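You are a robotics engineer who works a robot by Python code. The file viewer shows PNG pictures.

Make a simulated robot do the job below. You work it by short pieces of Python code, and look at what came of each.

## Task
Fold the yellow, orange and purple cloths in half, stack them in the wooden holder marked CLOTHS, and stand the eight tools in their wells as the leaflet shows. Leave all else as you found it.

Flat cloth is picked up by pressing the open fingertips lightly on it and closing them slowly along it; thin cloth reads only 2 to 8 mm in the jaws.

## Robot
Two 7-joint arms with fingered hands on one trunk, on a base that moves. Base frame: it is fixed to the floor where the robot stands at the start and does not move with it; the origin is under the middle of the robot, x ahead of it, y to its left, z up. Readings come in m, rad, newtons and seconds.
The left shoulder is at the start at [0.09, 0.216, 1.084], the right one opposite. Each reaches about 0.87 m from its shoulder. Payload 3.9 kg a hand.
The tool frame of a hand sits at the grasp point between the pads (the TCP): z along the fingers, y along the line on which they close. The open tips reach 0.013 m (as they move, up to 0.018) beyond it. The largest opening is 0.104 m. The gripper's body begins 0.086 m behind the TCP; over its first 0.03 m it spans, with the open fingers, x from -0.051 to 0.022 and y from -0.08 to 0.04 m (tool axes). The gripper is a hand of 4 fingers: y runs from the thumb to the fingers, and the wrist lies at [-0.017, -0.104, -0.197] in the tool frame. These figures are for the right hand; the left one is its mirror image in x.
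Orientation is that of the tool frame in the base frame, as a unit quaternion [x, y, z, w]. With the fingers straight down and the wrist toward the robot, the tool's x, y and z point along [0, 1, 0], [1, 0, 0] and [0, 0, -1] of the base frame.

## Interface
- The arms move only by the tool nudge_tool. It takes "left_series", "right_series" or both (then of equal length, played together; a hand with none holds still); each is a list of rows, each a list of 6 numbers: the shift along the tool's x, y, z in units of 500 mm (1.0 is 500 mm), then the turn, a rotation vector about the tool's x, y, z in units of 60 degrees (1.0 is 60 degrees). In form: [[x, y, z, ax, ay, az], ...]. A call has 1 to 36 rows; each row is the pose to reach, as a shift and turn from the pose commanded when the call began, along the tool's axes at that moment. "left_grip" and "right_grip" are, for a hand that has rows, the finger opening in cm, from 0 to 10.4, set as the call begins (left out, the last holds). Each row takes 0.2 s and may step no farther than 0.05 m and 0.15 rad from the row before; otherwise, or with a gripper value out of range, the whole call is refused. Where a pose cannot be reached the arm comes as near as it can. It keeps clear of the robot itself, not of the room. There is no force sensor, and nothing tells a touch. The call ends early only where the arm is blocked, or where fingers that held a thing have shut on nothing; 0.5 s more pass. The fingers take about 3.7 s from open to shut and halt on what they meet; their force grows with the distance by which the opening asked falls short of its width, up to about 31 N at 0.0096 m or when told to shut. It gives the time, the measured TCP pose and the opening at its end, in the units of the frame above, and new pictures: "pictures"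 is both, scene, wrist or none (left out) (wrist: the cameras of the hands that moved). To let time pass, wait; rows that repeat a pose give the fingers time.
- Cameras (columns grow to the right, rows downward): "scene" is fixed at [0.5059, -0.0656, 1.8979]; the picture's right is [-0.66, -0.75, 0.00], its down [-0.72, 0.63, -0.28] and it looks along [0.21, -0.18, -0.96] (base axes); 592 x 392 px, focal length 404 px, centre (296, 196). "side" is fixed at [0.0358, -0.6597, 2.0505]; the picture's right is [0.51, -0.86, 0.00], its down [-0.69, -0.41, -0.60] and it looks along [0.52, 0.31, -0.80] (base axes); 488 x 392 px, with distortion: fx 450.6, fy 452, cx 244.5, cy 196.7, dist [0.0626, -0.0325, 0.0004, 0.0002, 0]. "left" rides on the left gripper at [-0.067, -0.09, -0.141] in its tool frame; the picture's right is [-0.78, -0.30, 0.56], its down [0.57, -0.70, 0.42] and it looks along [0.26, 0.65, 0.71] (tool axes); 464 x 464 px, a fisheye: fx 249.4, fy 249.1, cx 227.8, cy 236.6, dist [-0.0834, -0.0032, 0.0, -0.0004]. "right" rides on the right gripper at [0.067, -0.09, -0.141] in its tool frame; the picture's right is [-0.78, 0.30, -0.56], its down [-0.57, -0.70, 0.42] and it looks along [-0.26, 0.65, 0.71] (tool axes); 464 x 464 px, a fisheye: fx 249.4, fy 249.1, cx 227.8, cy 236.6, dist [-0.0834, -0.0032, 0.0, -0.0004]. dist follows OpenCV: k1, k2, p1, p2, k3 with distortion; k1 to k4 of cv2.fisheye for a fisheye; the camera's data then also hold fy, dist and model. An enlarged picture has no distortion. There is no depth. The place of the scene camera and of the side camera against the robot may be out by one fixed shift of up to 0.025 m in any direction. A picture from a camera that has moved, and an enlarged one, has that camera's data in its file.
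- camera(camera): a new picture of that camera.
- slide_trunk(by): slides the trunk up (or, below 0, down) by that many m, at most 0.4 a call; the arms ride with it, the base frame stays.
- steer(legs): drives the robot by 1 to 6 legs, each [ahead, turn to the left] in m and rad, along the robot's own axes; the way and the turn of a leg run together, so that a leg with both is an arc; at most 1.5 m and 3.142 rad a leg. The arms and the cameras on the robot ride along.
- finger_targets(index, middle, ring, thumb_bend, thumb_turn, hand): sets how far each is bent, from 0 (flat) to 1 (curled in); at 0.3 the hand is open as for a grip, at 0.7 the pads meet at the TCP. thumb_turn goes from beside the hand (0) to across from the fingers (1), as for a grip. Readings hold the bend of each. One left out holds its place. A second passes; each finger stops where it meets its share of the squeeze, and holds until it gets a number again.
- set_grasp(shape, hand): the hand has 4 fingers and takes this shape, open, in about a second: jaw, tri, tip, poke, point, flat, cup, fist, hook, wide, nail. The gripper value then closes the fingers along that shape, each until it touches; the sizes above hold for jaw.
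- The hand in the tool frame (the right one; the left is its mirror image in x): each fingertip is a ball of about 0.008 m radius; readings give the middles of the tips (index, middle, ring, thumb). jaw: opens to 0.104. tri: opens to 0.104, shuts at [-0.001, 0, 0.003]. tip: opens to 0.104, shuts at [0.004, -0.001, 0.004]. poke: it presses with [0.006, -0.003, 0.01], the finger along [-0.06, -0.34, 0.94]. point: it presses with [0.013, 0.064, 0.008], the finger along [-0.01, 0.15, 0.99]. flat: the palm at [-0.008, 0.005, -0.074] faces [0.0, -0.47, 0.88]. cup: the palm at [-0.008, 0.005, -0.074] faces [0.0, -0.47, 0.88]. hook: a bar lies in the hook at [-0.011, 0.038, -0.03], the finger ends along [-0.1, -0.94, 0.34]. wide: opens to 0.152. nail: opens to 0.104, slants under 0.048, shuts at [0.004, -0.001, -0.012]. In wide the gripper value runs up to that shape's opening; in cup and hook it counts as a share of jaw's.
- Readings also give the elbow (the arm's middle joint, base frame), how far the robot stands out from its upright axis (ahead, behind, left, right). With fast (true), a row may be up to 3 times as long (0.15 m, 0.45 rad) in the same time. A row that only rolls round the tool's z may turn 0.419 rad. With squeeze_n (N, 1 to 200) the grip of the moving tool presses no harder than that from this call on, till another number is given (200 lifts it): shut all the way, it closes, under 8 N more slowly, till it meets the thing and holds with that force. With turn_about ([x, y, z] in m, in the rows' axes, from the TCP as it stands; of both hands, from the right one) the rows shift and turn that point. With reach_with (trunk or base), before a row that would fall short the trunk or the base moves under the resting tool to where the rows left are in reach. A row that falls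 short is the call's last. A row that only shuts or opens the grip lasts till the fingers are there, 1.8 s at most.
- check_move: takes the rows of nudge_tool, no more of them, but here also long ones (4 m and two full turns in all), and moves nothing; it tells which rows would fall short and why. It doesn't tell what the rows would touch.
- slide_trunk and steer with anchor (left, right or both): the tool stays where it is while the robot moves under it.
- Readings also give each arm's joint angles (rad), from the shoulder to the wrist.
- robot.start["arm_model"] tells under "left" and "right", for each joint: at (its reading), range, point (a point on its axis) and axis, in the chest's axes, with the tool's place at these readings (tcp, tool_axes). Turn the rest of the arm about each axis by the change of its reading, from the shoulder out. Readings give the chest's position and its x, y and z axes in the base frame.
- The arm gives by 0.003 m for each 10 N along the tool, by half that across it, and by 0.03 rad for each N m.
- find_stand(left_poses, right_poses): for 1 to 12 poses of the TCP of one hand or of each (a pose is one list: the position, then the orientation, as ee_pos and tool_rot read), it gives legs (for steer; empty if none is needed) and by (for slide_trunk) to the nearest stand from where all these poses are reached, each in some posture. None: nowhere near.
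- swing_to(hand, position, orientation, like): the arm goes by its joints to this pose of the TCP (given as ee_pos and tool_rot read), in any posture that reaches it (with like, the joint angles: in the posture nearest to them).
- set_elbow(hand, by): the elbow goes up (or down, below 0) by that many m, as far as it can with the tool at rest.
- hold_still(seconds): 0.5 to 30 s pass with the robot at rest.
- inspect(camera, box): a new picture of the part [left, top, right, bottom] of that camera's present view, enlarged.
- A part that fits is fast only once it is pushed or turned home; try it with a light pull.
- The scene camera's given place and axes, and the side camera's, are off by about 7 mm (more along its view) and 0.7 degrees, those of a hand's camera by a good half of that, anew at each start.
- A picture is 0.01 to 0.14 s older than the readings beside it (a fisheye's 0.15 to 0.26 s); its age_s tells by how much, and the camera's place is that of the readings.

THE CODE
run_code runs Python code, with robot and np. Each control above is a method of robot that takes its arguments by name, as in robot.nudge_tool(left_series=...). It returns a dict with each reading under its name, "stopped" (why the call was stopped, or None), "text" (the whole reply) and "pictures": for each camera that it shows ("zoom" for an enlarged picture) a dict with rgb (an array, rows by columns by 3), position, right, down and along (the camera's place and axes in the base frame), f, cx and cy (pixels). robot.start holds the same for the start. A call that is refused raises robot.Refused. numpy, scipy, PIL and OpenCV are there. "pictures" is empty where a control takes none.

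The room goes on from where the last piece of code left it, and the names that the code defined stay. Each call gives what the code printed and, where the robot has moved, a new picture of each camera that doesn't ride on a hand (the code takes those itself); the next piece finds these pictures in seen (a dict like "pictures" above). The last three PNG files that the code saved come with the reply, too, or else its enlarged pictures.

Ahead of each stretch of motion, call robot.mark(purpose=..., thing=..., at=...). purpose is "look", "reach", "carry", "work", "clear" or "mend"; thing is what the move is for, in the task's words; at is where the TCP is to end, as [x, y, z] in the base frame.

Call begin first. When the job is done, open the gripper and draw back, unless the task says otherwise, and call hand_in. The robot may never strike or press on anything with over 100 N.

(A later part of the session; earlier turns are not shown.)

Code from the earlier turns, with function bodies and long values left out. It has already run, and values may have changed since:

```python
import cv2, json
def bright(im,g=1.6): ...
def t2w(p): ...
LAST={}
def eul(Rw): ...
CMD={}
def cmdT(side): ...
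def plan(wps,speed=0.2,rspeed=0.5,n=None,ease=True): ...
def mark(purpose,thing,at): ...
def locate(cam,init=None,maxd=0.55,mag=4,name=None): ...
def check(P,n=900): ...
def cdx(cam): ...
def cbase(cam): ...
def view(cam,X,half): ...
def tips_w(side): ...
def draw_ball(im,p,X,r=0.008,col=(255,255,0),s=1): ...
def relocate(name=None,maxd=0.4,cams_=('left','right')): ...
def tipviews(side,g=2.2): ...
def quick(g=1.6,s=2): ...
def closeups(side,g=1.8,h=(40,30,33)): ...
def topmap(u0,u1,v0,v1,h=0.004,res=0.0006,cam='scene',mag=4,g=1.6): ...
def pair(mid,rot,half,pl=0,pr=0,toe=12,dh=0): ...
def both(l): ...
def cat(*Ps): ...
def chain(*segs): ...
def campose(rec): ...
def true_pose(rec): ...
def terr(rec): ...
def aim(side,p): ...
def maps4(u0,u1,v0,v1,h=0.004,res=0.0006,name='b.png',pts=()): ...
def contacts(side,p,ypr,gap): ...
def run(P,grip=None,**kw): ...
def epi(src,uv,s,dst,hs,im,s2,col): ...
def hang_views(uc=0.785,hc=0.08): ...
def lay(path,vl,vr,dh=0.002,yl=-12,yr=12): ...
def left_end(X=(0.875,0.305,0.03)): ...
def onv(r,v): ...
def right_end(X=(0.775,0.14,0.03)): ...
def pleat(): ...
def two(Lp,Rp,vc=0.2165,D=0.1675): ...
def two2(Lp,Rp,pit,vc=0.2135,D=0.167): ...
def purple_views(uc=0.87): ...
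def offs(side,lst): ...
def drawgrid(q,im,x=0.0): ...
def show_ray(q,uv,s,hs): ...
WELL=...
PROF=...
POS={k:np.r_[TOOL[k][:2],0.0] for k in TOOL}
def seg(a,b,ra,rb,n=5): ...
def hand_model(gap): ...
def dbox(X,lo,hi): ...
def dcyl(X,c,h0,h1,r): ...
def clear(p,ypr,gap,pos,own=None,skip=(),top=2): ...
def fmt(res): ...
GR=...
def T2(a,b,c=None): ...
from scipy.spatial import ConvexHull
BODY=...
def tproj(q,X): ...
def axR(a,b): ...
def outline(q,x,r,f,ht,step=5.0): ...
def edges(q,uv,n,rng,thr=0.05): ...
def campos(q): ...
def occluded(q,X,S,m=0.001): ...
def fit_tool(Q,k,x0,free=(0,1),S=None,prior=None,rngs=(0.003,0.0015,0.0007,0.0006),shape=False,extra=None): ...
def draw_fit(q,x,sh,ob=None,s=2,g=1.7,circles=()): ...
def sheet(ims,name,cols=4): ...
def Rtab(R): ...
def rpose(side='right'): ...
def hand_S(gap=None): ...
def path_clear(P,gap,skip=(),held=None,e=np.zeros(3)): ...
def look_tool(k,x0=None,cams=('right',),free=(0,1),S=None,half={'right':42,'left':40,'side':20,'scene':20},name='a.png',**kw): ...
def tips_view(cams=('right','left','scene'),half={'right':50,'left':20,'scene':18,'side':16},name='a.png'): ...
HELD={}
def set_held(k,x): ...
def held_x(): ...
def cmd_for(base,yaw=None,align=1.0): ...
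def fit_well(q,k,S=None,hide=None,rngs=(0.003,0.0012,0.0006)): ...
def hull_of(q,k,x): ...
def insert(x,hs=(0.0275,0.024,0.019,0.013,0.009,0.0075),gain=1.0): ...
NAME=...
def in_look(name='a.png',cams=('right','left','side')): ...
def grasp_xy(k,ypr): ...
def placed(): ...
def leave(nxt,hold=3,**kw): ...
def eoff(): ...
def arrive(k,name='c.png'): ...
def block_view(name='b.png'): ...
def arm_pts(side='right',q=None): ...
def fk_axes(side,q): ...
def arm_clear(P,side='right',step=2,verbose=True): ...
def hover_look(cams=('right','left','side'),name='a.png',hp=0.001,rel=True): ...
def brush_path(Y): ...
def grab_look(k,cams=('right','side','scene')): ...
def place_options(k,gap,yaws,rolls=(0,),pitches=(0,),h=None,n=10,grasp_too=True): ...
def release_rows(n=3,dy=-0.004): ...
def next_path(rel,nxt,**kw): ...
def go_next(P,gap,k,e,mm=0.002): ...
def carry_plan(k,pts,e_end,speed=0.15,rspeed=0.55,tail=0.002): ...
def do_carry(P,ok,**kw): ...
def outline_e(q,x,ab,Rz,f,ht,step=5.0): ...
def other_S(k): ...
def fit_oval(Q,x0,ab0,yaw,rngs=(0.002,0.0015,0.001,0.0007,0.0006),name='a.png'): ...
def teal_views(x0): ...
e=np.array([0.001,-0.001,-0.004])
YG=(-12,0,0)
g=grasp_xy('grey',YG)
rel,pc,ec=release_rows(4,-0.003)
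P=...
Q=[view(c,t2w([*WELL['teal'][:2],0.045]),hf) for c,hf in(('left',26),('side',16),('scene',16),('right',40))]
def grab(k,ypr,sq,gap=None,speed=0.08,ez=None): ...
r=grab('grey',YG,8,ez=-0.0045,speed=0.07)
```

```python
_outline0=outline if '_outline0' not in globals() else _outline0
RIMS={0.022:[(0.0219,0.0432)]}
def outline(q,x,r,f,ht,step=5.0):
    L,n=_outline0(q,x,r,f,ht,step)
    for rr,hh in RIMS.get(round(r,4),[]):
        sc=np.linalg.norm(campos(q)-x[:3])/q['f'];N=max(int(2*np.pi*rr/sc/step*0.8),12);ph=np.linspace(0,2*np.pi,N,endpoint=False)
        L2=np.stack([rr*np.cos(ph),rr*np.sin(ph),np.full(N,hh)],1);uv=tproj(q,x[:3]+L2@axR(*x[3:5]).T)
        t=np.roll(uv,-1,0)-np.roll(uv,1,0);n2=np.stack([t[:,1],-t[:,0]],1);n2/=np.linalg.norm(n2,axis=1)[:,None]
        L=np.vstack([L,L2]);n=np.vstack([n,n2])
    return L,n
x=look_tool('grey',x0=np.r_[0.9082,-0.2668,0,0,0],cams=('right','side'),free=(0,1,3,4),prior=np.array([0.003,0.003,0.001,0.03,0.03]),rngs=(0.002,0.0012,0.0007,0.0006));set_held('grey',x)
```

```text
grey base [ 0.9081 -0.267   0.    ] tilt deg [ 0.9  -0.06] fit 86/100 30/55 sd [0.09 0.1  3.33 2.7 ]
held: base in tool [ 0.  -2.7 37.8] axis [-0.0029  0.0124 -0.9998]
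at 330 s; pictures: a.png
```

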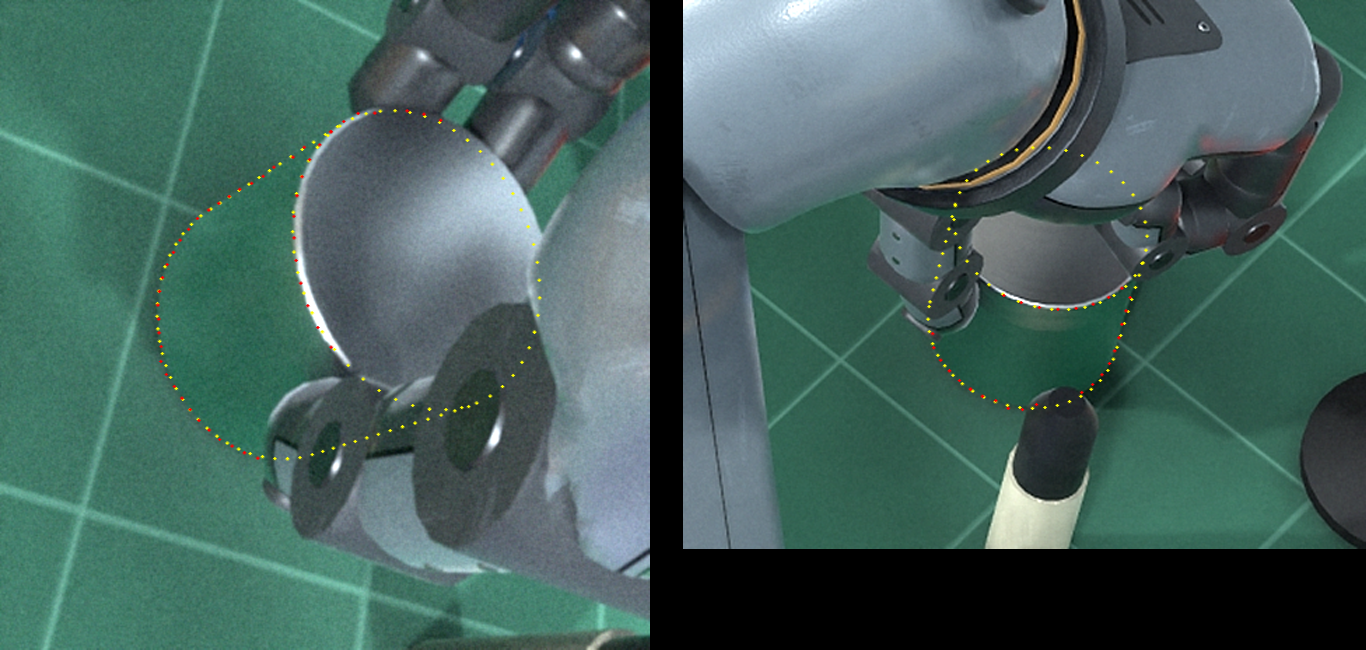

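```python
w=np.array(WELL['grey'][:2])
P,ok=carry_plan('grey',[((0.906,-0.263,0.028),-12),((0.875,-0.238,0.062),-16),((0.815,-0.185,0.07),-26),((0.797,-0.10,0.06),-36),((0.806,-0.042,0.046),-40),((*w,0.031),-40)],[0.0003,-0.0022,-0.0035],speed=0.15)
x2=do_carry(P,ok,cams=('right','left','side','scene'))
```

```text
clear mm: held-block/ 4@14, pink/index 26@14, black/ring 26@0, mat/middletip 30@0, red/ring 30@0, block/middletip 30@14
arm clear mm: shelf 102@0, leaflet 114@0, green 126@14 | end q [ 0.91  0.54 -1.23  1.85  0.44 -1.89  2.02] elbow [ 0.59 -0.3   0.25] err 0.0
check(15 rows): every row is in reach
right 15 rows; meas-cmd mm (table axes) [ 1.2 -0.5 -0.4] rot deg [ 0.07  0.11 -0.01]
0.0377 [[0.0089, 0.0251, 0.004], [-0.0109, 0.0257, 0.0038], [-0.0299, -0.004, -0.0648], [0.0002, -0.0305, 0.0029]]
right pts 4757 inl 0.99 dpos(table) mm [0.5 4.6 3.6] drot(table) mrad [ 4.7 12.8 10.7] | tool axes [ 3.8 -2.6 -3.6] [ 12.8  -4.5 -10.7] sd [0.02 0.02 0.02 0.08 0.06 0.05]
  right well seen off by mm [-0.37  0.2 ] 35/39 sd [0.11 0.09]
  left well seen off by mm [-0.38 -0.11] 42/49 sd [0.09 0.11]
  side well seen off by mm [-0.8 -0.3] 40/47 sd [0.1 0.1]
grey predicted off well mm [-1.51 -0.92] h 0.0313 tilt [0.05 0.31]
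grey    fitted off well mm [-0.82  0.65] h 0.0326 tilt [-1.42 -2.44] fit 73/105 40/93 56/61 0/0 sd [0.09 0.08 0.1  2.78 2.77] eoff [-1.2 -2.9 -3.2]
at 334 s; pictures: scene, side, a.png
```

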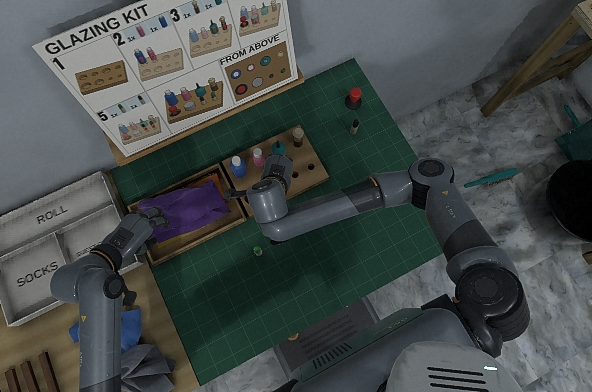

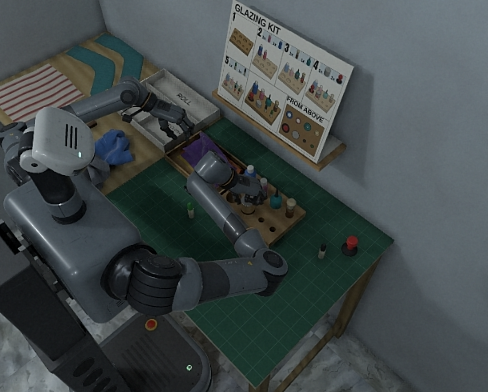

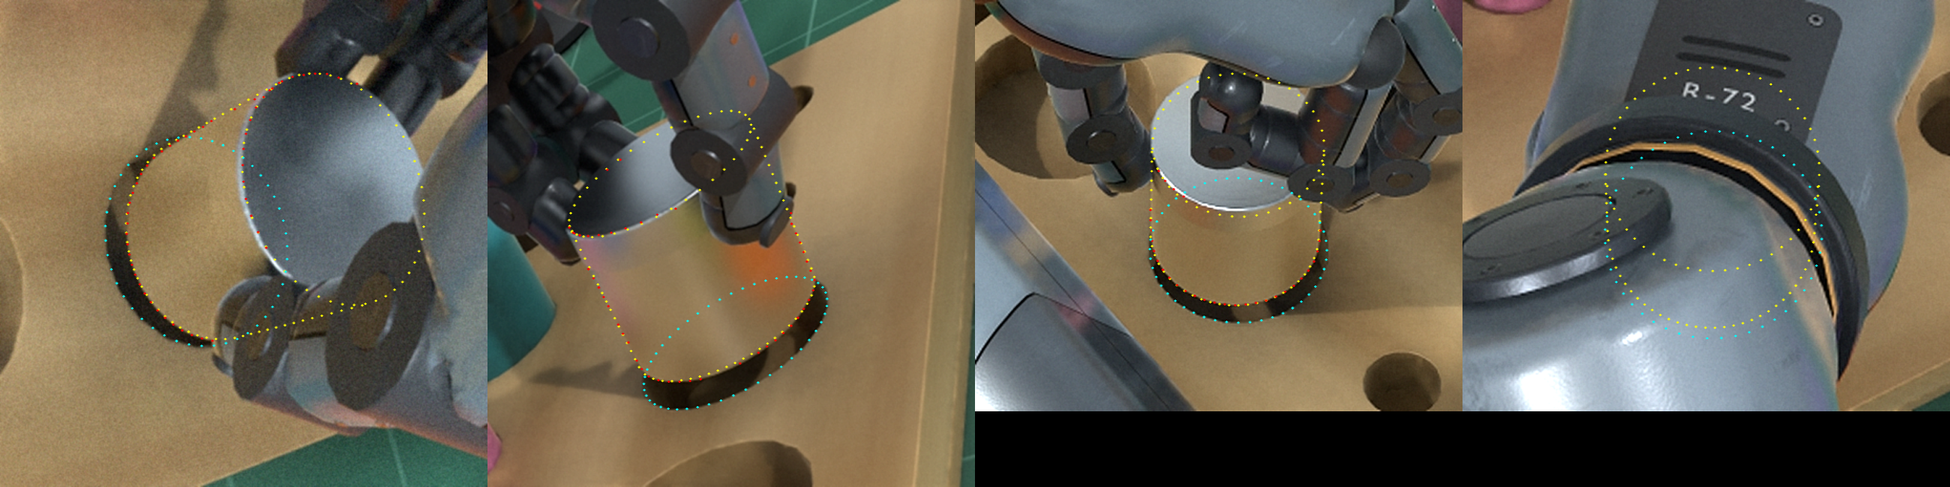

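```python
Q=HELD['Q'][:3];S=hand_S();best=None
for hh in(0.0432,0.044):
  for rr_ in(0.022,0.0222):
    RIMS={round(rr_,4):[(rr_-0.0001,hh)]};BODY['grey'][0]=rr_
    for t0 in((0,0),(-0.025,-0.04),(0.0,-0.02)):
        xx,sh,obs,info,sd=fit_tool(Q,'grey',np.r_[x2[:3],t0],free=(0,1,2,3,4),S=S,prior=np.array([0.003,0.003,0.002,0.05,0.05]),rngs=(0.002,0.0015,0.001,0.0007,0.0006))
        sc=sum(int(a.split('/')[0]) for a in info.split())
        print(hh,rr_,t0,np.round((xx[:2]-w)*1000,2),round(xx[2],4),np.round(np.degrees(xx[3:]),2),info)
        if best is None or sc>best[0]: best=(sc,xx,sh,obs,hh,rr_)
sc,xx,sh,obs,hh,rr_=best;RIMS={round(rr_,4):[(rr_-0.0001,hh)]};BODY['grey'][0]=rr_
sheet([draw_fit(q,xx,sh,ob,s=2,circles=[((*w,0.026),WELL['grey'][2]/2)]) for q,ob in zip(Q,obs)],'a.png',2)
```

```text
0.0432 0.022 (0, 0) [-1.1   0.32] 0.0327 [-0.58 -0.82] 87/102 42/100 67/77
0.0432 0.022 (-0.025, -0.04) [-0.8   0.66] 0.0326 [-1.43 -2.43] 66/104 43/91 57/61
0.0432 0.022 (0.0, -0.02) [-0.81  0.65] 0.0327 [-1.42 -2.42] 67/104 43/91 56/61
0.0432 0.0222 (0, 0) [-1.26  0.2 ] 0.0333 [-0.55 -0.51] 91/112 38/93 65/74
0.0432 0.0222 (-0.025, -0.04) [-1.1   0.22] 0.0336 [-1.21 -1.5 ] 75/119 55/84 56/75
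0.0432 0.0222 (0.0, -0.02) [-1.26  0.19] 0.0333 [-0.56 -0.5 ] 88/114 38/92 65/74
0.044 0.022 (0, 0) [-0.95  0.29] 0.033 [-1.33 -1.18] 82/117 61/105 70/76
0.044 0.022 (-0.025, -0.04) [-0.95  0.3 ] 0.033 [-1.34 -1.19] 82/117 61/105 70/76
0.044 0.022 (0.0, -0.02) [-0.95  0.29] 0.033 [-1.33 -1.19] 82/117 61/105 70/76
0.044 0.0222 (0, 0) [-1.26  0.41] 0.0332 [-0.93 -1.26] 95/116 63/101 53/75
0.044 0.0222 (-0.025, -0.04) [-1.26  0.41] 0.0332 [-0.93 -1.26] 95/116 63/101 53/75
0.044 0.0222 (0.0, -0.02) [-1.26  0.41] 0.0332 [-0.93 -1.26] 95/116 64/101 53/75
at 334 s; pictures: a.png
```

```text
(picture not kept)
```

```python
x=np.r_[w+[-0.0011,0.0003],0.033,-0.02,-0.02];set_held('grey',x)
r=insert(x,hs=(0.0308,0.028,0.0245,0.019,0.013,0.009,0.0072),gain=1.0)
in_look(cams=('right','left','side'))
```

```text
held: base in tool [ 1.2 -3.1 36.1] axis [-0.0357  0.0124 -0.9992]
right 7 rows; meas-cmd mm (table axes) [0.8 0.2 1.7] rot deg [ 0.03 -0.05 -0.01]
0.038 [[0.0089, 0.0251, 0.004], [-0.0109, 0.0257, 0.0038], [-0.0299, -0.004, -0.0648], [0.0004, -0.0295, 0.0018]]
right pts 4557 inl 0.98 dpos(table) mm [1.4 4.5 3.5] drot(table) mrad [ 4.7 13.8 10.6] | tool axes [ 4.4 -1.7 -3.6] [ 13.7  -5.1 -10.6] sd [0.02 0.02 0.01 0.08 0.06 0.05]
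true tcp [ 0.8143 -0.036   0.0453] predicted base [ 0.813  -0.0336  0.0092] off [0.66 0.52]
at 336 s; pictures: scene, side, a.png
```

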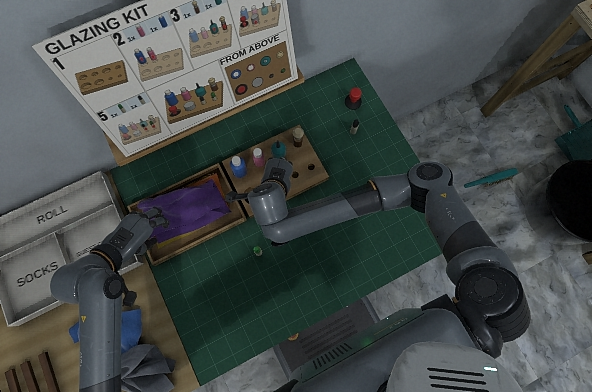

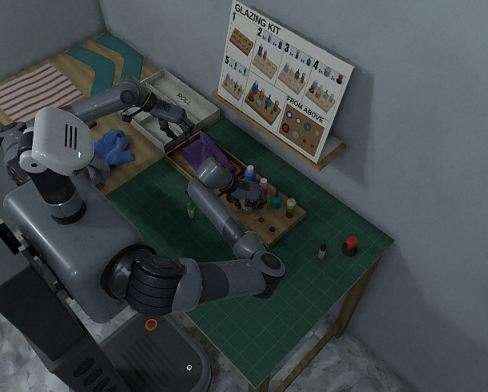

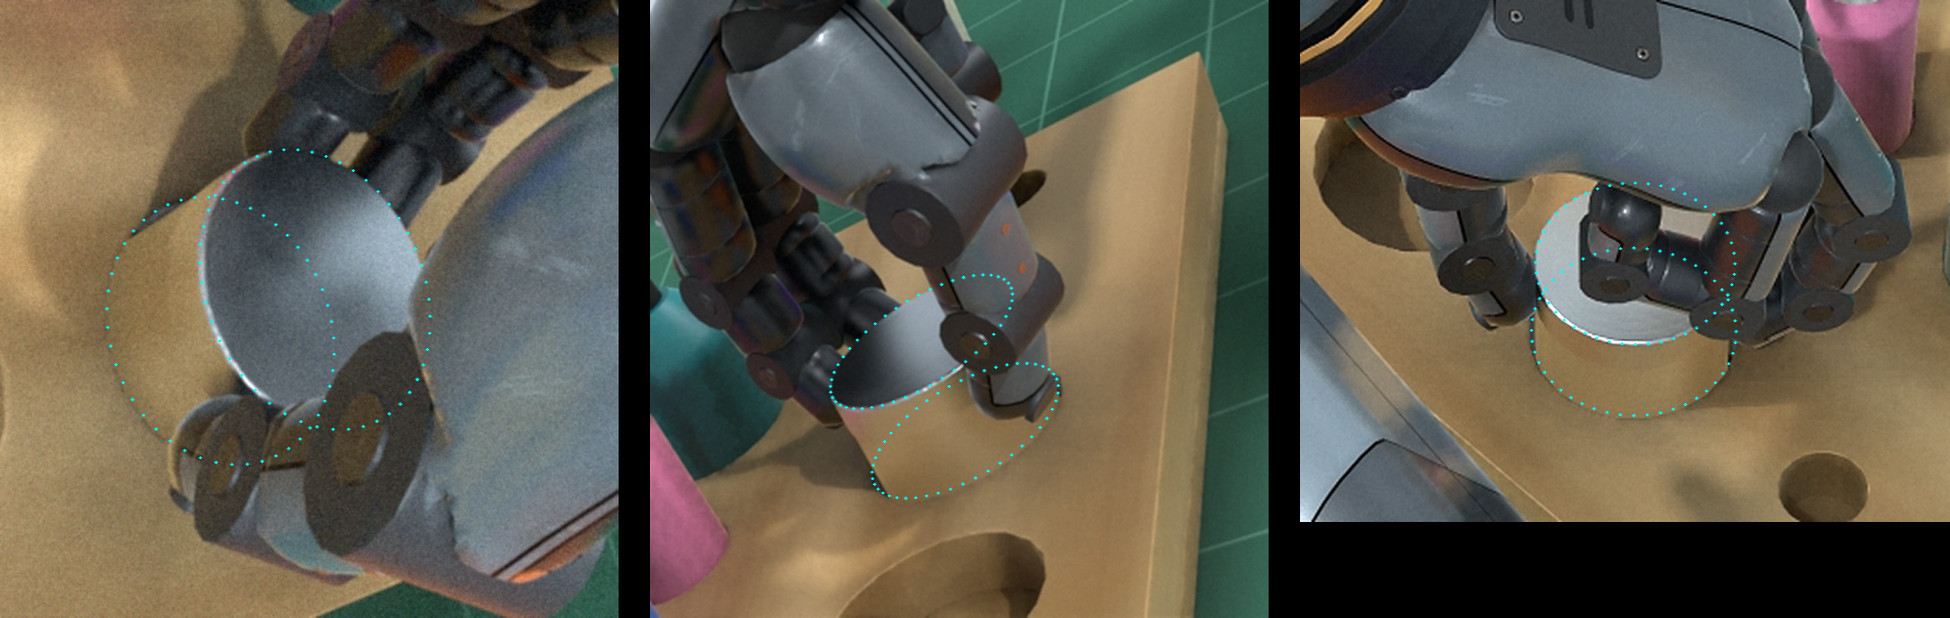

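```python
placed();BODY['grey'][0]=0.022;RIMS={0.022:[(0.0219,0.044)]}
PARTS={}
def part_outline(q,x,prof,step=5.0):
    ph=np.linspace(0,2*np.pi,120,endpoint=False)
    Lo=np.vstack([np.stack([a*np.cos(ph),a*np.sin(ph),np.full_like(ph,b)],1) for a,b in prof])
    uv=tproj(q,x[:3]+Lo@axR(*x[3:5]).T);H=ConvexHull(uv).vertices
    H=np.r_[H,H[0]];d=np.r_[0,np.cumsum(np.linalg.norm(np.diff(uv[H],axis=0),axis=1))]
    s=np.arange(0,d[-1],step);I=lambda s,A:np.stack([np.interp(s%d[-1],d,A[H][:,i]) for i in range(A.shape[1])],1)
    L=I(s,Lo);t=I(s+2,uv)-I(s-2,uv);n=np.stack([t[:,1],-t[:,0]],1);n/=np.linalg.norm(n,axis=1)[:,None]
    return L,n
def rounded(r,h0,h1,f0,f1):
    T_=np.linspace(0,np.pi/2,5);return [(r-f0+f0*np.sin(t),h0+f0-f0*np.cos(t)) for t in T_]+[(r-f1+f1*np.cos(t),h1-f1+f1*np.sin(t)) for t in T_]
_outline1=outline if '_outline1' not in globals() else _outline1
def outline(q,x,r,f,ht,step=5.0):
    if round(r,4) not in PARTS: return _outline1(q,x,r,f,ht,step)
    out=[];hulls=[]
    for prof in PARTS[round(r,4)]:      # top part first; it hides the parts below
        L,n=part_outline(q,x,prof,step);uv=tproj(q,x[:3]+L@axR(*x[3:5]).T);ok=np.ones(len(L),bool)
        for hl in hulls: ok&=np.array([cv2.pointPolygonTest(hl,(float(a),float(b)),True)<-4 for a,b in uv])
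        if prof[0][0]>0.009 or len(PARTS[round(r,4)])<3: out.append((L[ok],n[ok]))
        hulls.append(cv2.convexHull(uv.astype(np.float32)))
    return np.vstack([o[0] for o in out]),np.vstack([o[1] for o in out])
X=t2w(POS['red']+[0,0,0.03]);Q=[view('side',X,15),view('scene',X,17)];res_=[]
for rk,h0,h1 in[(0.016,0.038,0.056),(0.016,0.037,0.055),(0.016,0.036,0.055),(0.016,0.038,0.054),(0.0163,0.037,0.055)]:
  for rb,tb in[(0.025,0.004),(0.025,0.003),(0.0247,0.004)]:
    PARTS={0.0248:[rounded(rk,h0,h1,0.002,0.003),[(0.0085,0.004),(0.0085,0.04)],rounded(rb,0,tb,0.0003,0.0003)]}
    xx,sh,obs,info,sd=fit_tool(Q,'red',np.r_[POS['red'],0,0],rngs=(0.0015,0.0007,0.0006))
    res_.append((sum(int(a.split('/')[0]) for a in info.split()),rk,h0,h1,rb,tb,info,xx,obs))
res_.sort(key=lambda a:-a[0])
for a in res_[:4]: print(a[:7],np.round(a[7][:2],4))
_,rk,h0,h1,rb,tb,info,xx,obs=res_[0];PARTS={0.0248:[rounded(rk,h0,h1,0.002,0.003),[(0.0085,0.004),(0.0085,0.04)],rounded(rb,0,tb,0.0003,0.0003)]}
sheet([draw_fit(q,xx,BODY['red'],ob,s=1.7) for q,ob in zip(Q,obs)],'a.png',2)
place_options('red',0.046,range(-45,80,15),rolls=(0,),pitches=(0,),n=14)
```

```text
(180, 0.016, 0.038, 0.056, 0.025, 0.004, '32/89 148/180') [ 0.9415 -0.3548]
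(164, 0.016, 0.038, 0.054, 0.025, 0.004, '29/94 135/157') [ 0.9415 -0.3547]
(160, 0.016, 0.038, 0.056, 0.025, 0.003, '28/88 132/180') [ 0.9415 -0.3548]
(151, 0.016, 0.037, 0.055, 0.025, 0.004, '30/94 121/151') [ 0.9414 -0.3547]
((75, 0, 0), 'grey/thumbtip 13', 'blue/ring 16', 'red*/thumb 4')
((45, 0, 0), 'blue/ring 12', 'block/indextip 20', 'red*/thumb 4')
((60, 0, 0), 'blue/ring 11', 'grey/thumbtip 18', 'red*/thumb 4')
((-30, 0, 0), 'blue/index 10', 'grey/middletip 18', 'red*/thumb 4')
((-45, 0, 0), 'grey/middletip 10', 'blue/index 18', 'red*/thumb 4')
((-15, 0, 0), 'blue/index 6', 'block/indextip 20', 'red*/thumb 4')
((30, 0, 0), 'blue/middle 2', 'block/indextip 20', 'red*/thumb 4')
((0, 0, 0), 'blue/middle -0', 'block/indextip 20', 'red*/thumb 4')
((15, 0, 0), 'blue/middle -4', 'block/indextip 20', 'red*/thumb 4')
at 336 s; pictures: a.png
```

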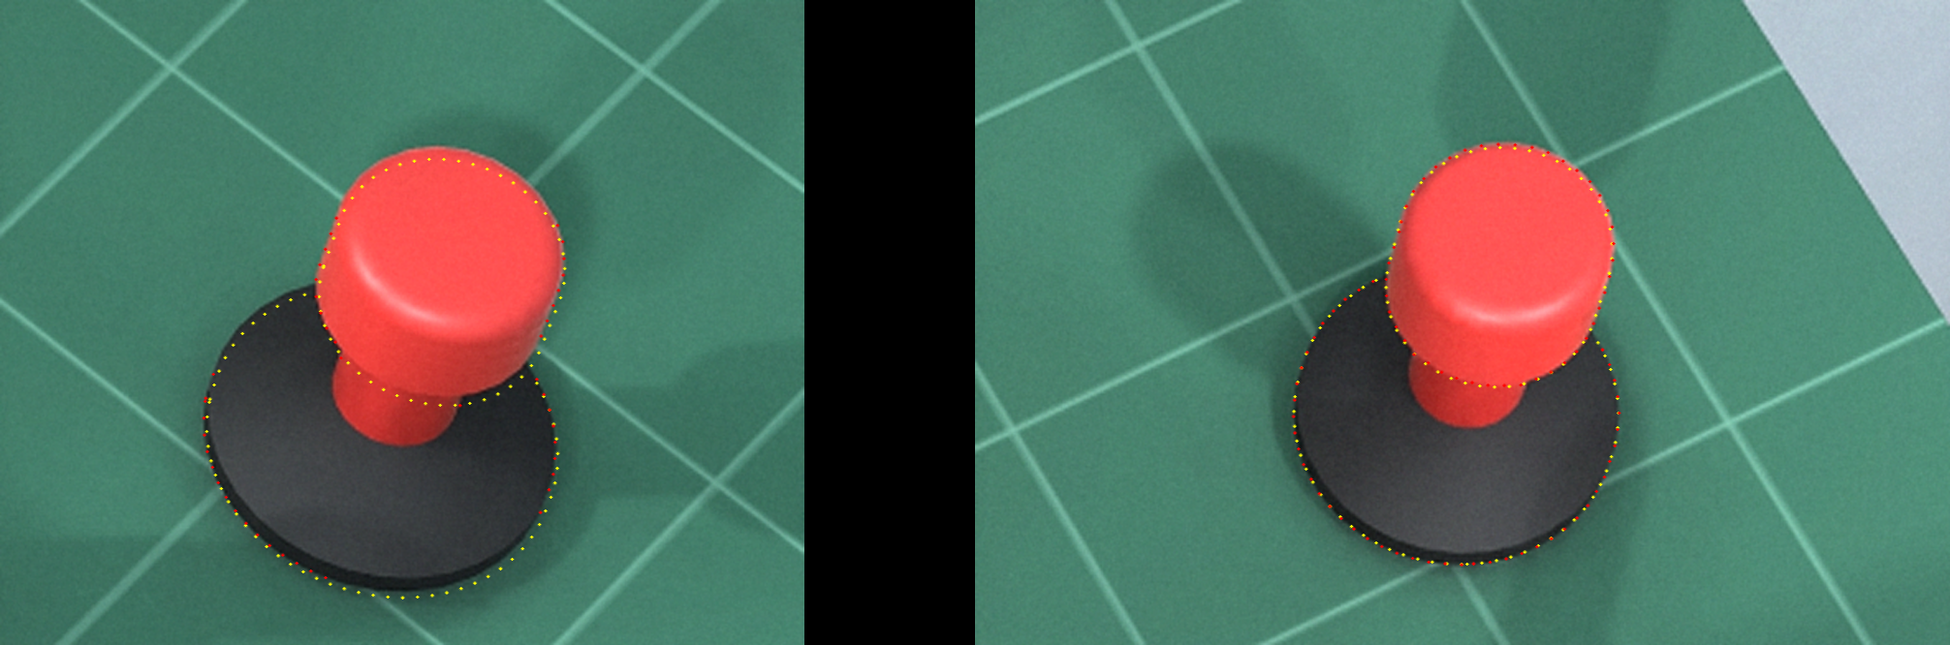

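```python
xx,sh,obs,info,sd=fit_tool(Q,'red',np.r_[POS['red'],0,0],free=(0,1,2),rngs=(0.002,0.0015,0.0007,0.0006));print(xx,info)
POS['red'][:2]=xx[:2]
e=np.array([0.0,-0.002,-0.004]);YR=(20,0,0);GR['red']=(0.0505,0.032);g=grasp_xy('red',YR)
rel,pc,ec=release_rows(3,-0.003)
P=next_path(rel,[(pc+[-0.002,0,0.03],ec),(pc+[-0.01,-0.02,0.062],(-36,0,0)),((0.812,-0.16,0.128),(-18,0,0)),((0.87,-0.275,0.125),(5,0,0)),((g[0]-0.012,g[1]+0.011,0.106),(18,0,0)),((g[0]-0.001,g[1]+0.001,0.085),YR)],speed=0.17)
P['right'].append((P['right'][-1][0]-[0,0,0.002],P['right'][-1][1]))
x=go_next(P,5.4,'red',e)
```

```text
[ 0.9409 -0.3542  0.0019  0.      0.    ] 146/185 150/180
clear mm: grey/thumbtip 2@0, block/thumbtip 5@0, teal/middle 17@0, red/thumbtip 19@19, pink/index 24@4, brush/indextip 29@9
arm clear mm: green 102@2, blue 152@0, shelf 158@0 | end q [ 0.78  1.23 -0.92  1.52  1.34 -0.75  0.11] elbow [ 0.51 -0.46  0.34] err 0.0
check(20 rows): every row is in reach
right 20 rows; meas-cmd mm (table axes) [ 1.5 -0.4 -0.4] rot deg [ 0.15  0.05 -0.2 ]
right pts 4095 inl 0.99 dpos(table) mm [-2.7  3.3  2. ] drot(table) mrad [-0.3 15.5 10.4] | tool axes [ 4.  -1.4 -2. ] [ 14.7   5.  -10.3] sd [0.05 0.05 0.03 0.18 0.19 0.07]
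true tcp [ 0.9437 -0.3529  0.0772] [19.86 -0.13  0.23] elbow [ 0.51 -0.46  0.35] gap 0.0533
red base [ 0.9418 -0.3541  0.    ] tilt deg [0. 0.] fit 87/128 sd [0.06 0.06]
moved mm [0.9 0.1]
at 340 s; pictures: scene, side, b.png, c.png
```

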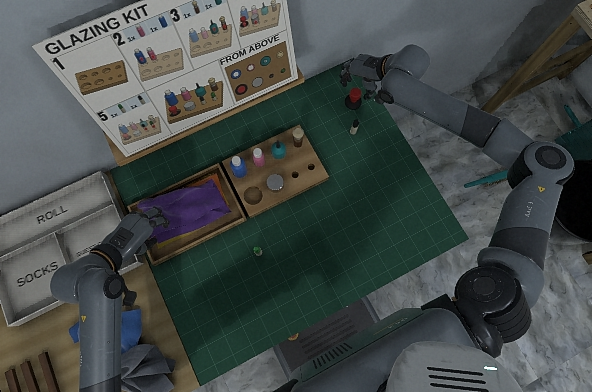

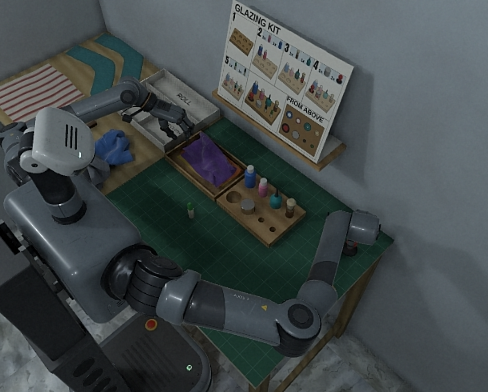

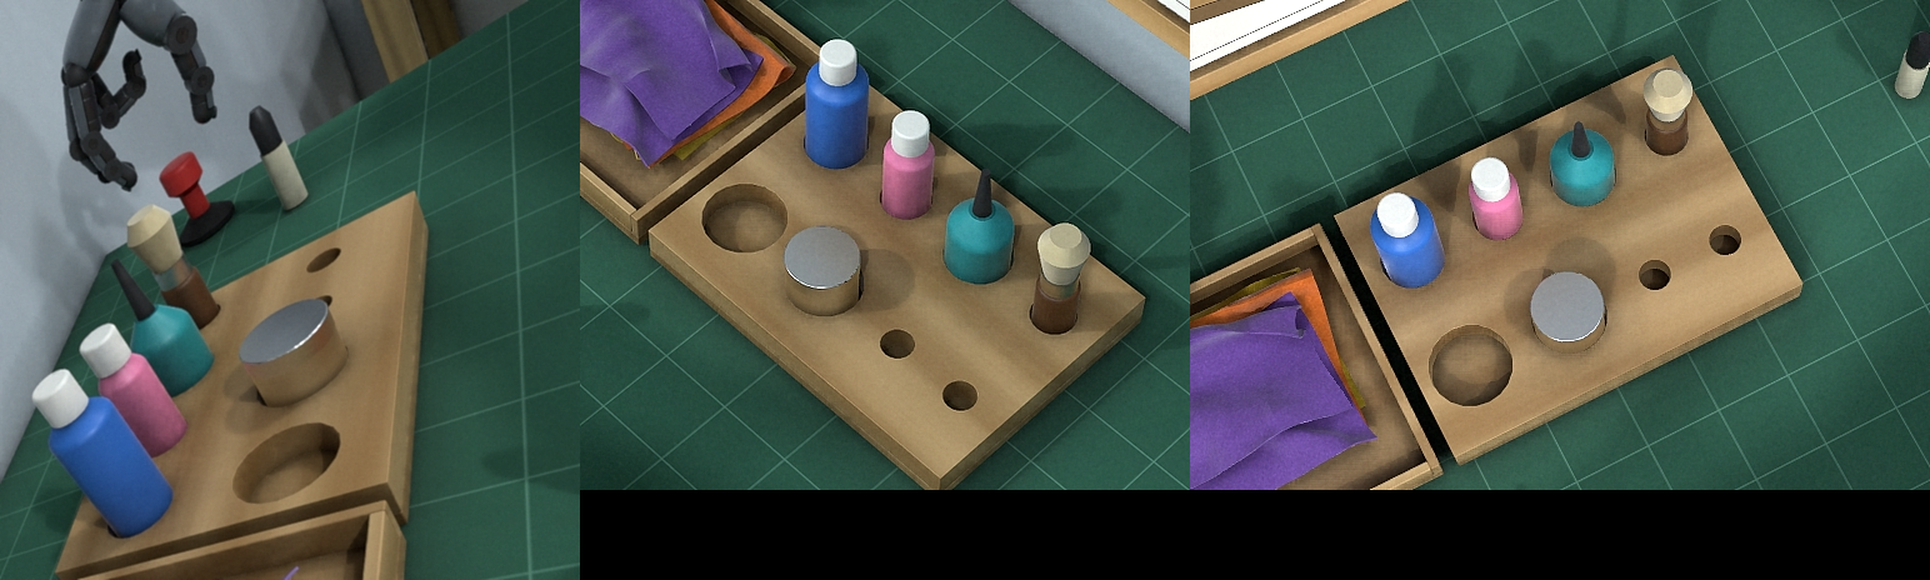

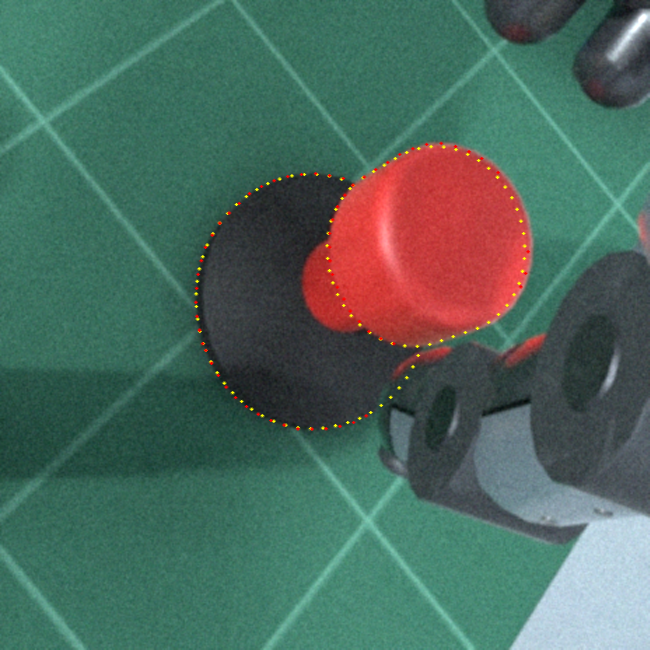

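```python
X=t2w(POS['red']+[0,0,0.03]);Q2=[view('right',X,50)]+Q;S=hand_S();res_=[]
for h0,h1 in[(0.040,0.058),(0.039,0.058),(0.040,0.059),(0.039,0.057),(0.038,0.058)]:
  for b0,b1 in[(0.002,0.006),(0.001,0.005),(0.0,0.005),(0,0.006),(0.001,0.006),(0.0015,0.005)]:
    PARTS={0.0248:[rounded(0.016,h0,h1,0.002,0.003),[(0.0085,0.004),(0.0085,0.04)],rounded(0.025,b0,b1,0.0003,0.0003)]}
    xx,sh,obs,info,sd=fit_tool(Q2,'red',np.r_[POS['red'],0,0],rngs=(0.001,0.0006),S=None)
    res_.append((sum(int(a.split('/')[0]) for a in info.split()),h0,h1,b0,b1,info,xx,obs))
res_.sort(key=lambda a:-a[0])
for a in res_[:5]: print(a[:6],np.round(a[6][:2],4))
_,h0,h1,b0,b1,info,xx,obs=res_[0];PARTS={0.0248:[rounded(0.016,h0,h1,0.002,0.003),[(0.0085,0.004),(0.0085,0.04)],rounded(0.025,b0,b1,0.0003,0.0003)]}
sheet([draw_fit(q,xx,BODY['red'],ob,s=1.3) for q,ob in zip(Q2,obs)],'c.png',3)
PROF['red']=[(0,0.006,0.025),(0.006,0.040,0.0085),(0.040,0.058,0.016)];POS['red'][:2]=xx[:2];GR['red']=((h0+h1)/2+0.003,0.032)
r=grab('red',YR,7,speed=0.06)
if r: x=grab_look('red',cams=('right','scene','left'))
```

```text
(517, 0.04, 0.059, 0.002, 0.006, '168/199 183/192 166/182') [ 0.9409 -0.3541]
(513, 0.04, 0.059, 0.0015, 0.005, '178/195 181/191 154/182') [ 0.9411 -0.3541]
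(506, 0.04, 0.059, 0.001, 0.006, '175/201 191/193 140/183') [ 0.9411 -0.3541]
(497, 0.04, 0.059, 0.001, 0.005, '173/196 186/192 138/182') [ 0.9412 -0.3541]
(433, 0.04, 0.058, 0.002, 0.006, '136/195 156/189 141/180') [ 0.941  -0.3541]
arm clear mm: black 142@2, shelf 161@2, red 169@2 | end q [ 0.79  1.22 -0.99  1.5   1.33 -0.68  0.12] elbow [ 0.51 -0.46  0.34] err 0.0
clear mm: red/thumbtip 9@1, mat/indextip 40@2, black/thumb 50@2
right 3 rows; meas-cmd mm (table axes) [ 0.5 -0.5 -0.9] rot deg [ 0.15  0.05 -0.2 ]
right 1 rows; meas-cmd mm (table axes) [ 0.9 -0.6 -0.5] rot deg [ 0.15  0.05 -0.2 ]
gap 0.0226 tips [[0.0074, 0.0158, 0.0044], [-0.0108, 0.0185, 0.0033], [-0.0302, -0.0065, -0.0583], [-0.0002, -0.0226, 0.0028]] t 342.8
right pts 4390 inl 0.99 dpos(table) mm [-3.4  3.5  1.1] drot(table) mrad [-0.4 14.4 10.2] | tool axes [ 4.5 -2.  -1.1] [ 13.7   4.5 -10.1] sd [0.04 0.04 0.03 0.19 0.18 0.07]
true tcp [ 0.941  -0.3532  0.0517] want [ 0.9422 -0.3531  0.0525] eoff [ 0.0014 -0.0008 -0.0067]
red base [ 0.9397 -0.3571  0.    ] tilt deg [-2.11  1.  ] fit 91/115 61/103 2/42 sd [0.08 0.09 2.47 2.35]
moved [-1.2 -3. ]
held: base in tool [-3.3 -2.4 51.7] axis [ 0.0322 -0.0307 -0.9989]
at 343 s; pictures: scene, side, c.png, a.png
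```

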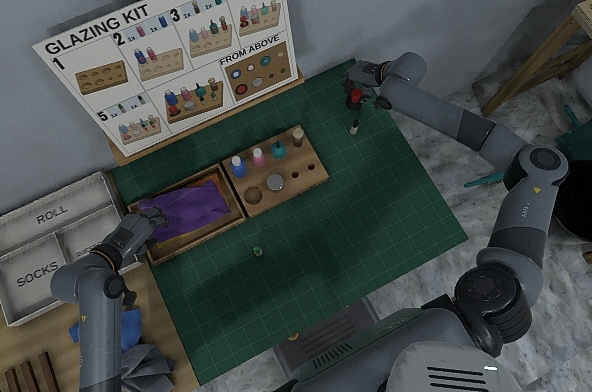

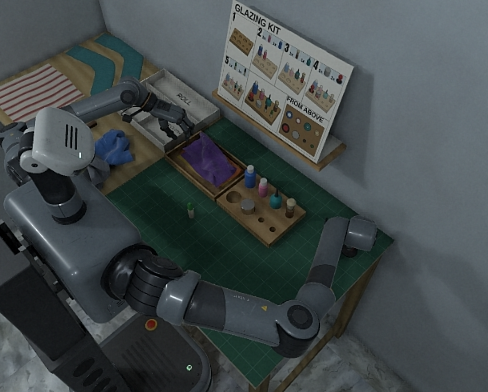

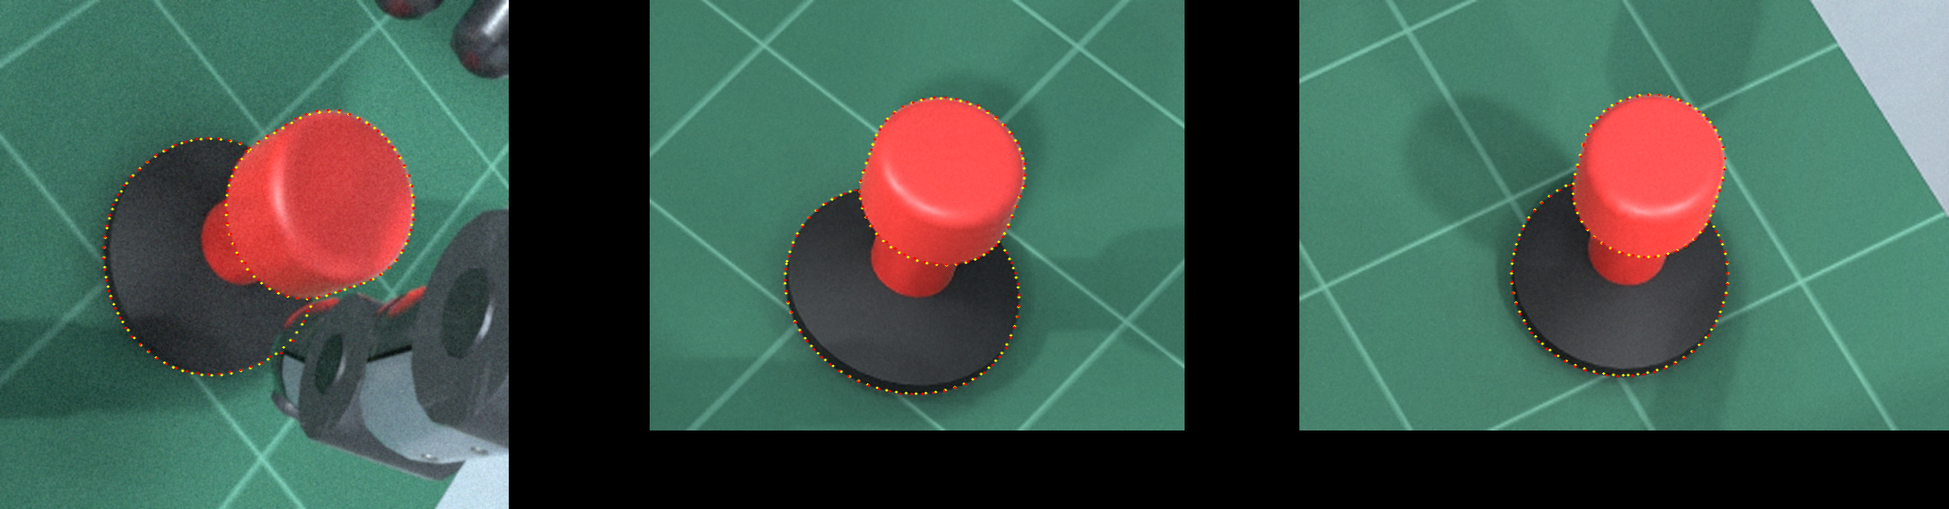

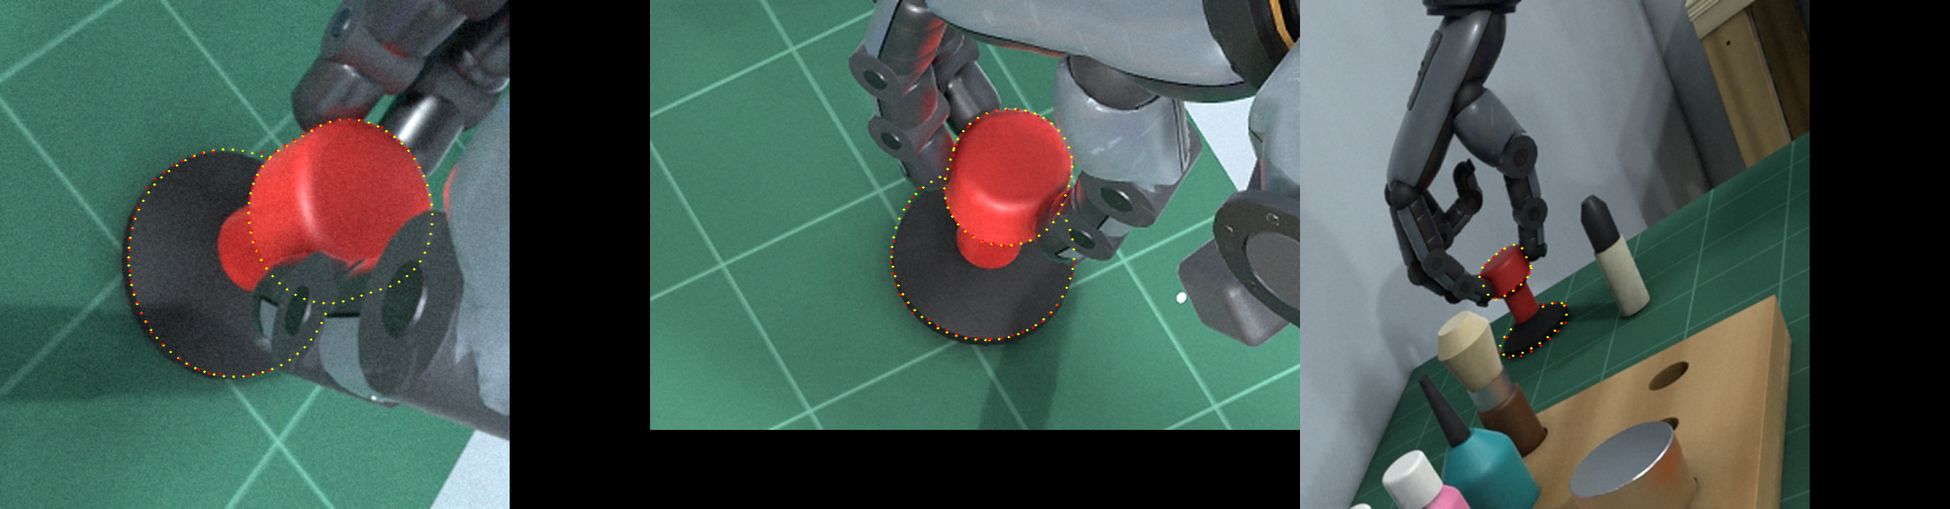

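```python
x=look_tool('red',x0=np.r_[0.9382,-0.3558,0,0,0],cams=('right','scene'),free=(0,1),rngs=(0.002,0.001,0.0006))
x=look_tool('red',x0=x,cams=('right','scene'),free=(0,1,3,4),rngs=(0.001,0.0006),prior=np.array([0.003,0.003,0.001,0.03,0.03]));set_held('red',x)
w=np.array(WELL['red'][:2])
P,ok=carry_plan('red',[((0.936,-0.352,0.035),20),((0.915,-0.31,0.085),22),((0.85,-0.22,0.09),30),((0.795,-0.10,0.075),42),((0.795,0.005,0.066),50),((0.808,0.033,0.047),52),((*w,0.031),52)],[0.0005,0.0005,-0.003],speed=0.17)
print(ok)
```

```text
red base [ 0.9377 -0.3562  0.    ] tilt deg [0. 0.] fit 122/132 88/116 sd [0.04 0.04]
red base [ 0.9377 -0.356   0.    ] tilt deg [ 0.19 -0.15] fit 124/131 96/118 sd [0.07 0.07 2.28 1.92]
held: base in tool [-1.7 -4.  51.7] axis [-0.0004  0.0002 -0.9999]
clear mm: held-block/ 3@19, held-grey/ 13@15, blue/ring 19@19, held-black/ 20@5, held-holder/ 20@19, cloths/indextip 34@19
arm clear mm: shelf 120@19, leaflet 126@19, black 146@0 | end q [ 0.96  0.78 -1.19  1.94  0.87 -0.94  0.5 ] elbow [ 0.59 -0.36  0.29] err 0.0
check(20 rows): every row is in reach
True
at 343 s; pictures: scene, side, a.png
```

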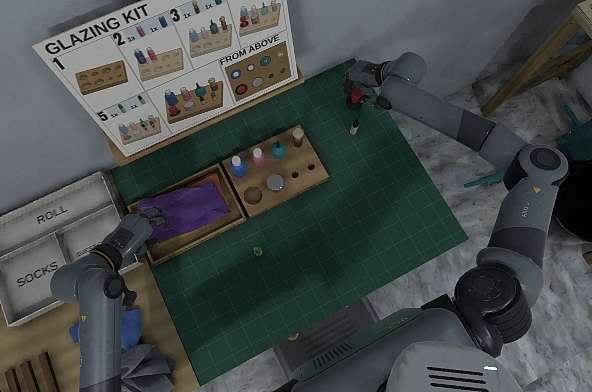

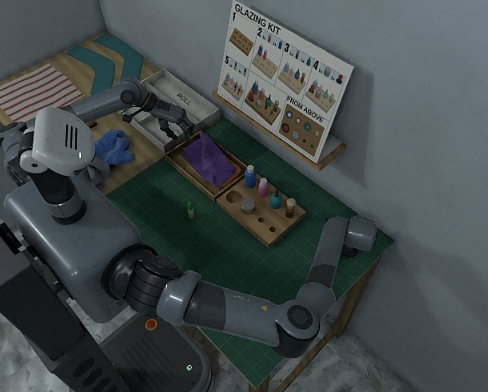

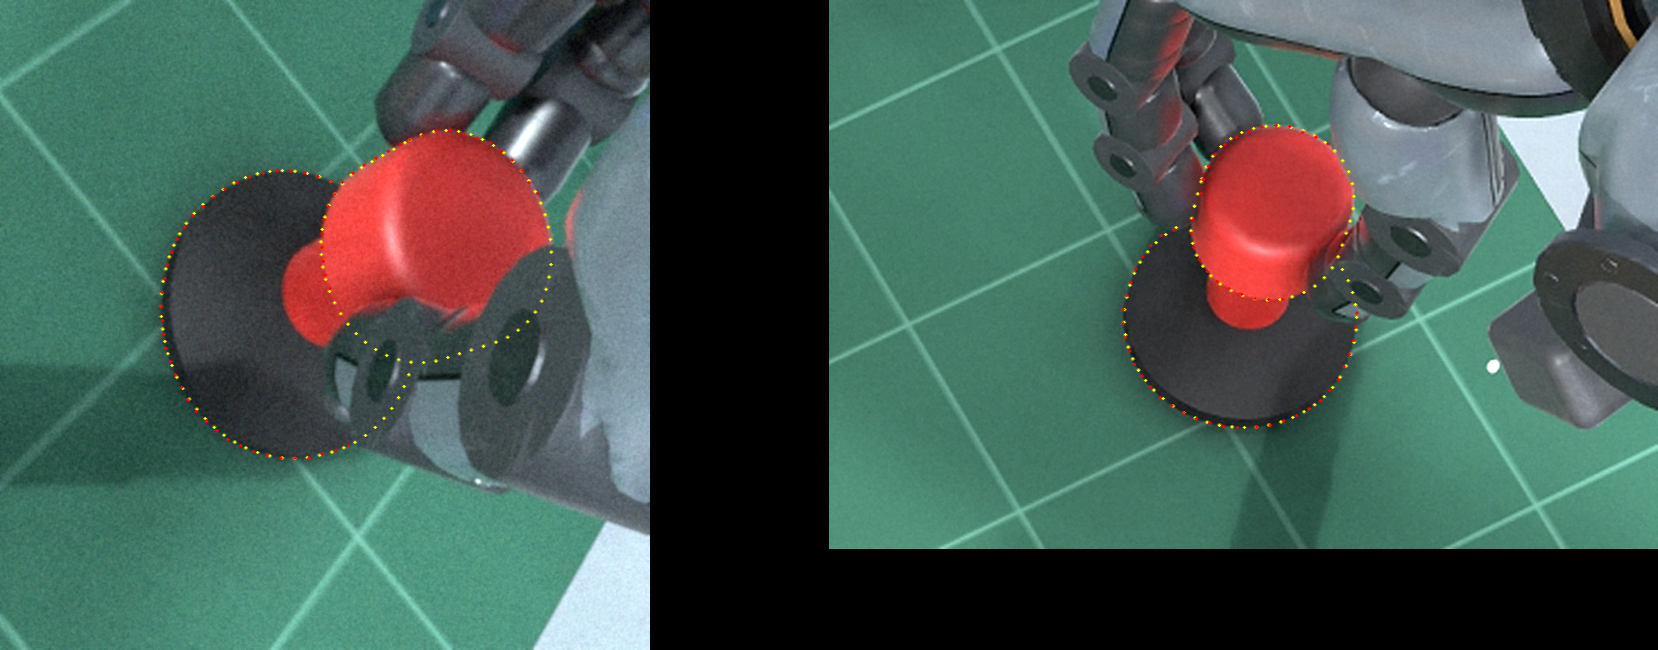

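```python
x2=do_carry(P,ok,cams=('right','left','side','scene'))
Q=HELD['Q'];sheet([draw_fit(q,x2,BODY['red'],None,s=2,circles=[((*w,0.026),WELL['red'][2]/2)]) for q in Q],'a.png',2)
```

```text
right 20 rows; meas-cmd mm (table axes) [ 0.9 -0.5 -0.7] rot deg [0.12 0.1  0.04]
0.0224 [[0.0074, 0.0158, 0.0044], [-0.0108, 0.0185, 0.0033], [-0.0305, -0.005, -0.0644], [-0.0002, -0.0226, 0.0028]]
right pts 4686 inl 0.99 dpos(table) mm [-6.8  0.3  4.3] drot(table) mrad [-3.8  9.3 10.7] | tool axes [ 5.6 -3.9 -4.4] [  8.8   5.  -10.7] sd [0.02 0.02 0.01 0.06 0.08 0.04]
  right well seen off by mm [0.35 0.02] 34/36 sd [0.09 0.11]
  left well seen off by mm [ 0.35 -0.29] 40/45 sd [0.1  0.11]
  scene well seen off by mm [ 0.18 -0.  ] 32/32 sd [0.09 0.13]
red predicted off well mm [-0.31  0.21] h 0.0308 tilt [-0.13 -0.31]
red    fitted off well mm [-0.24  0.53] h 0.0309 tilt [-0.6  -0.78] fit 106/125 115/146 7/16 92/101 sd [0.05 0.05 0.06 1.59 1.58] eoff [ 0.1  0.4 -3.1]
at 347 s; pictures: scene, side, a.png
```

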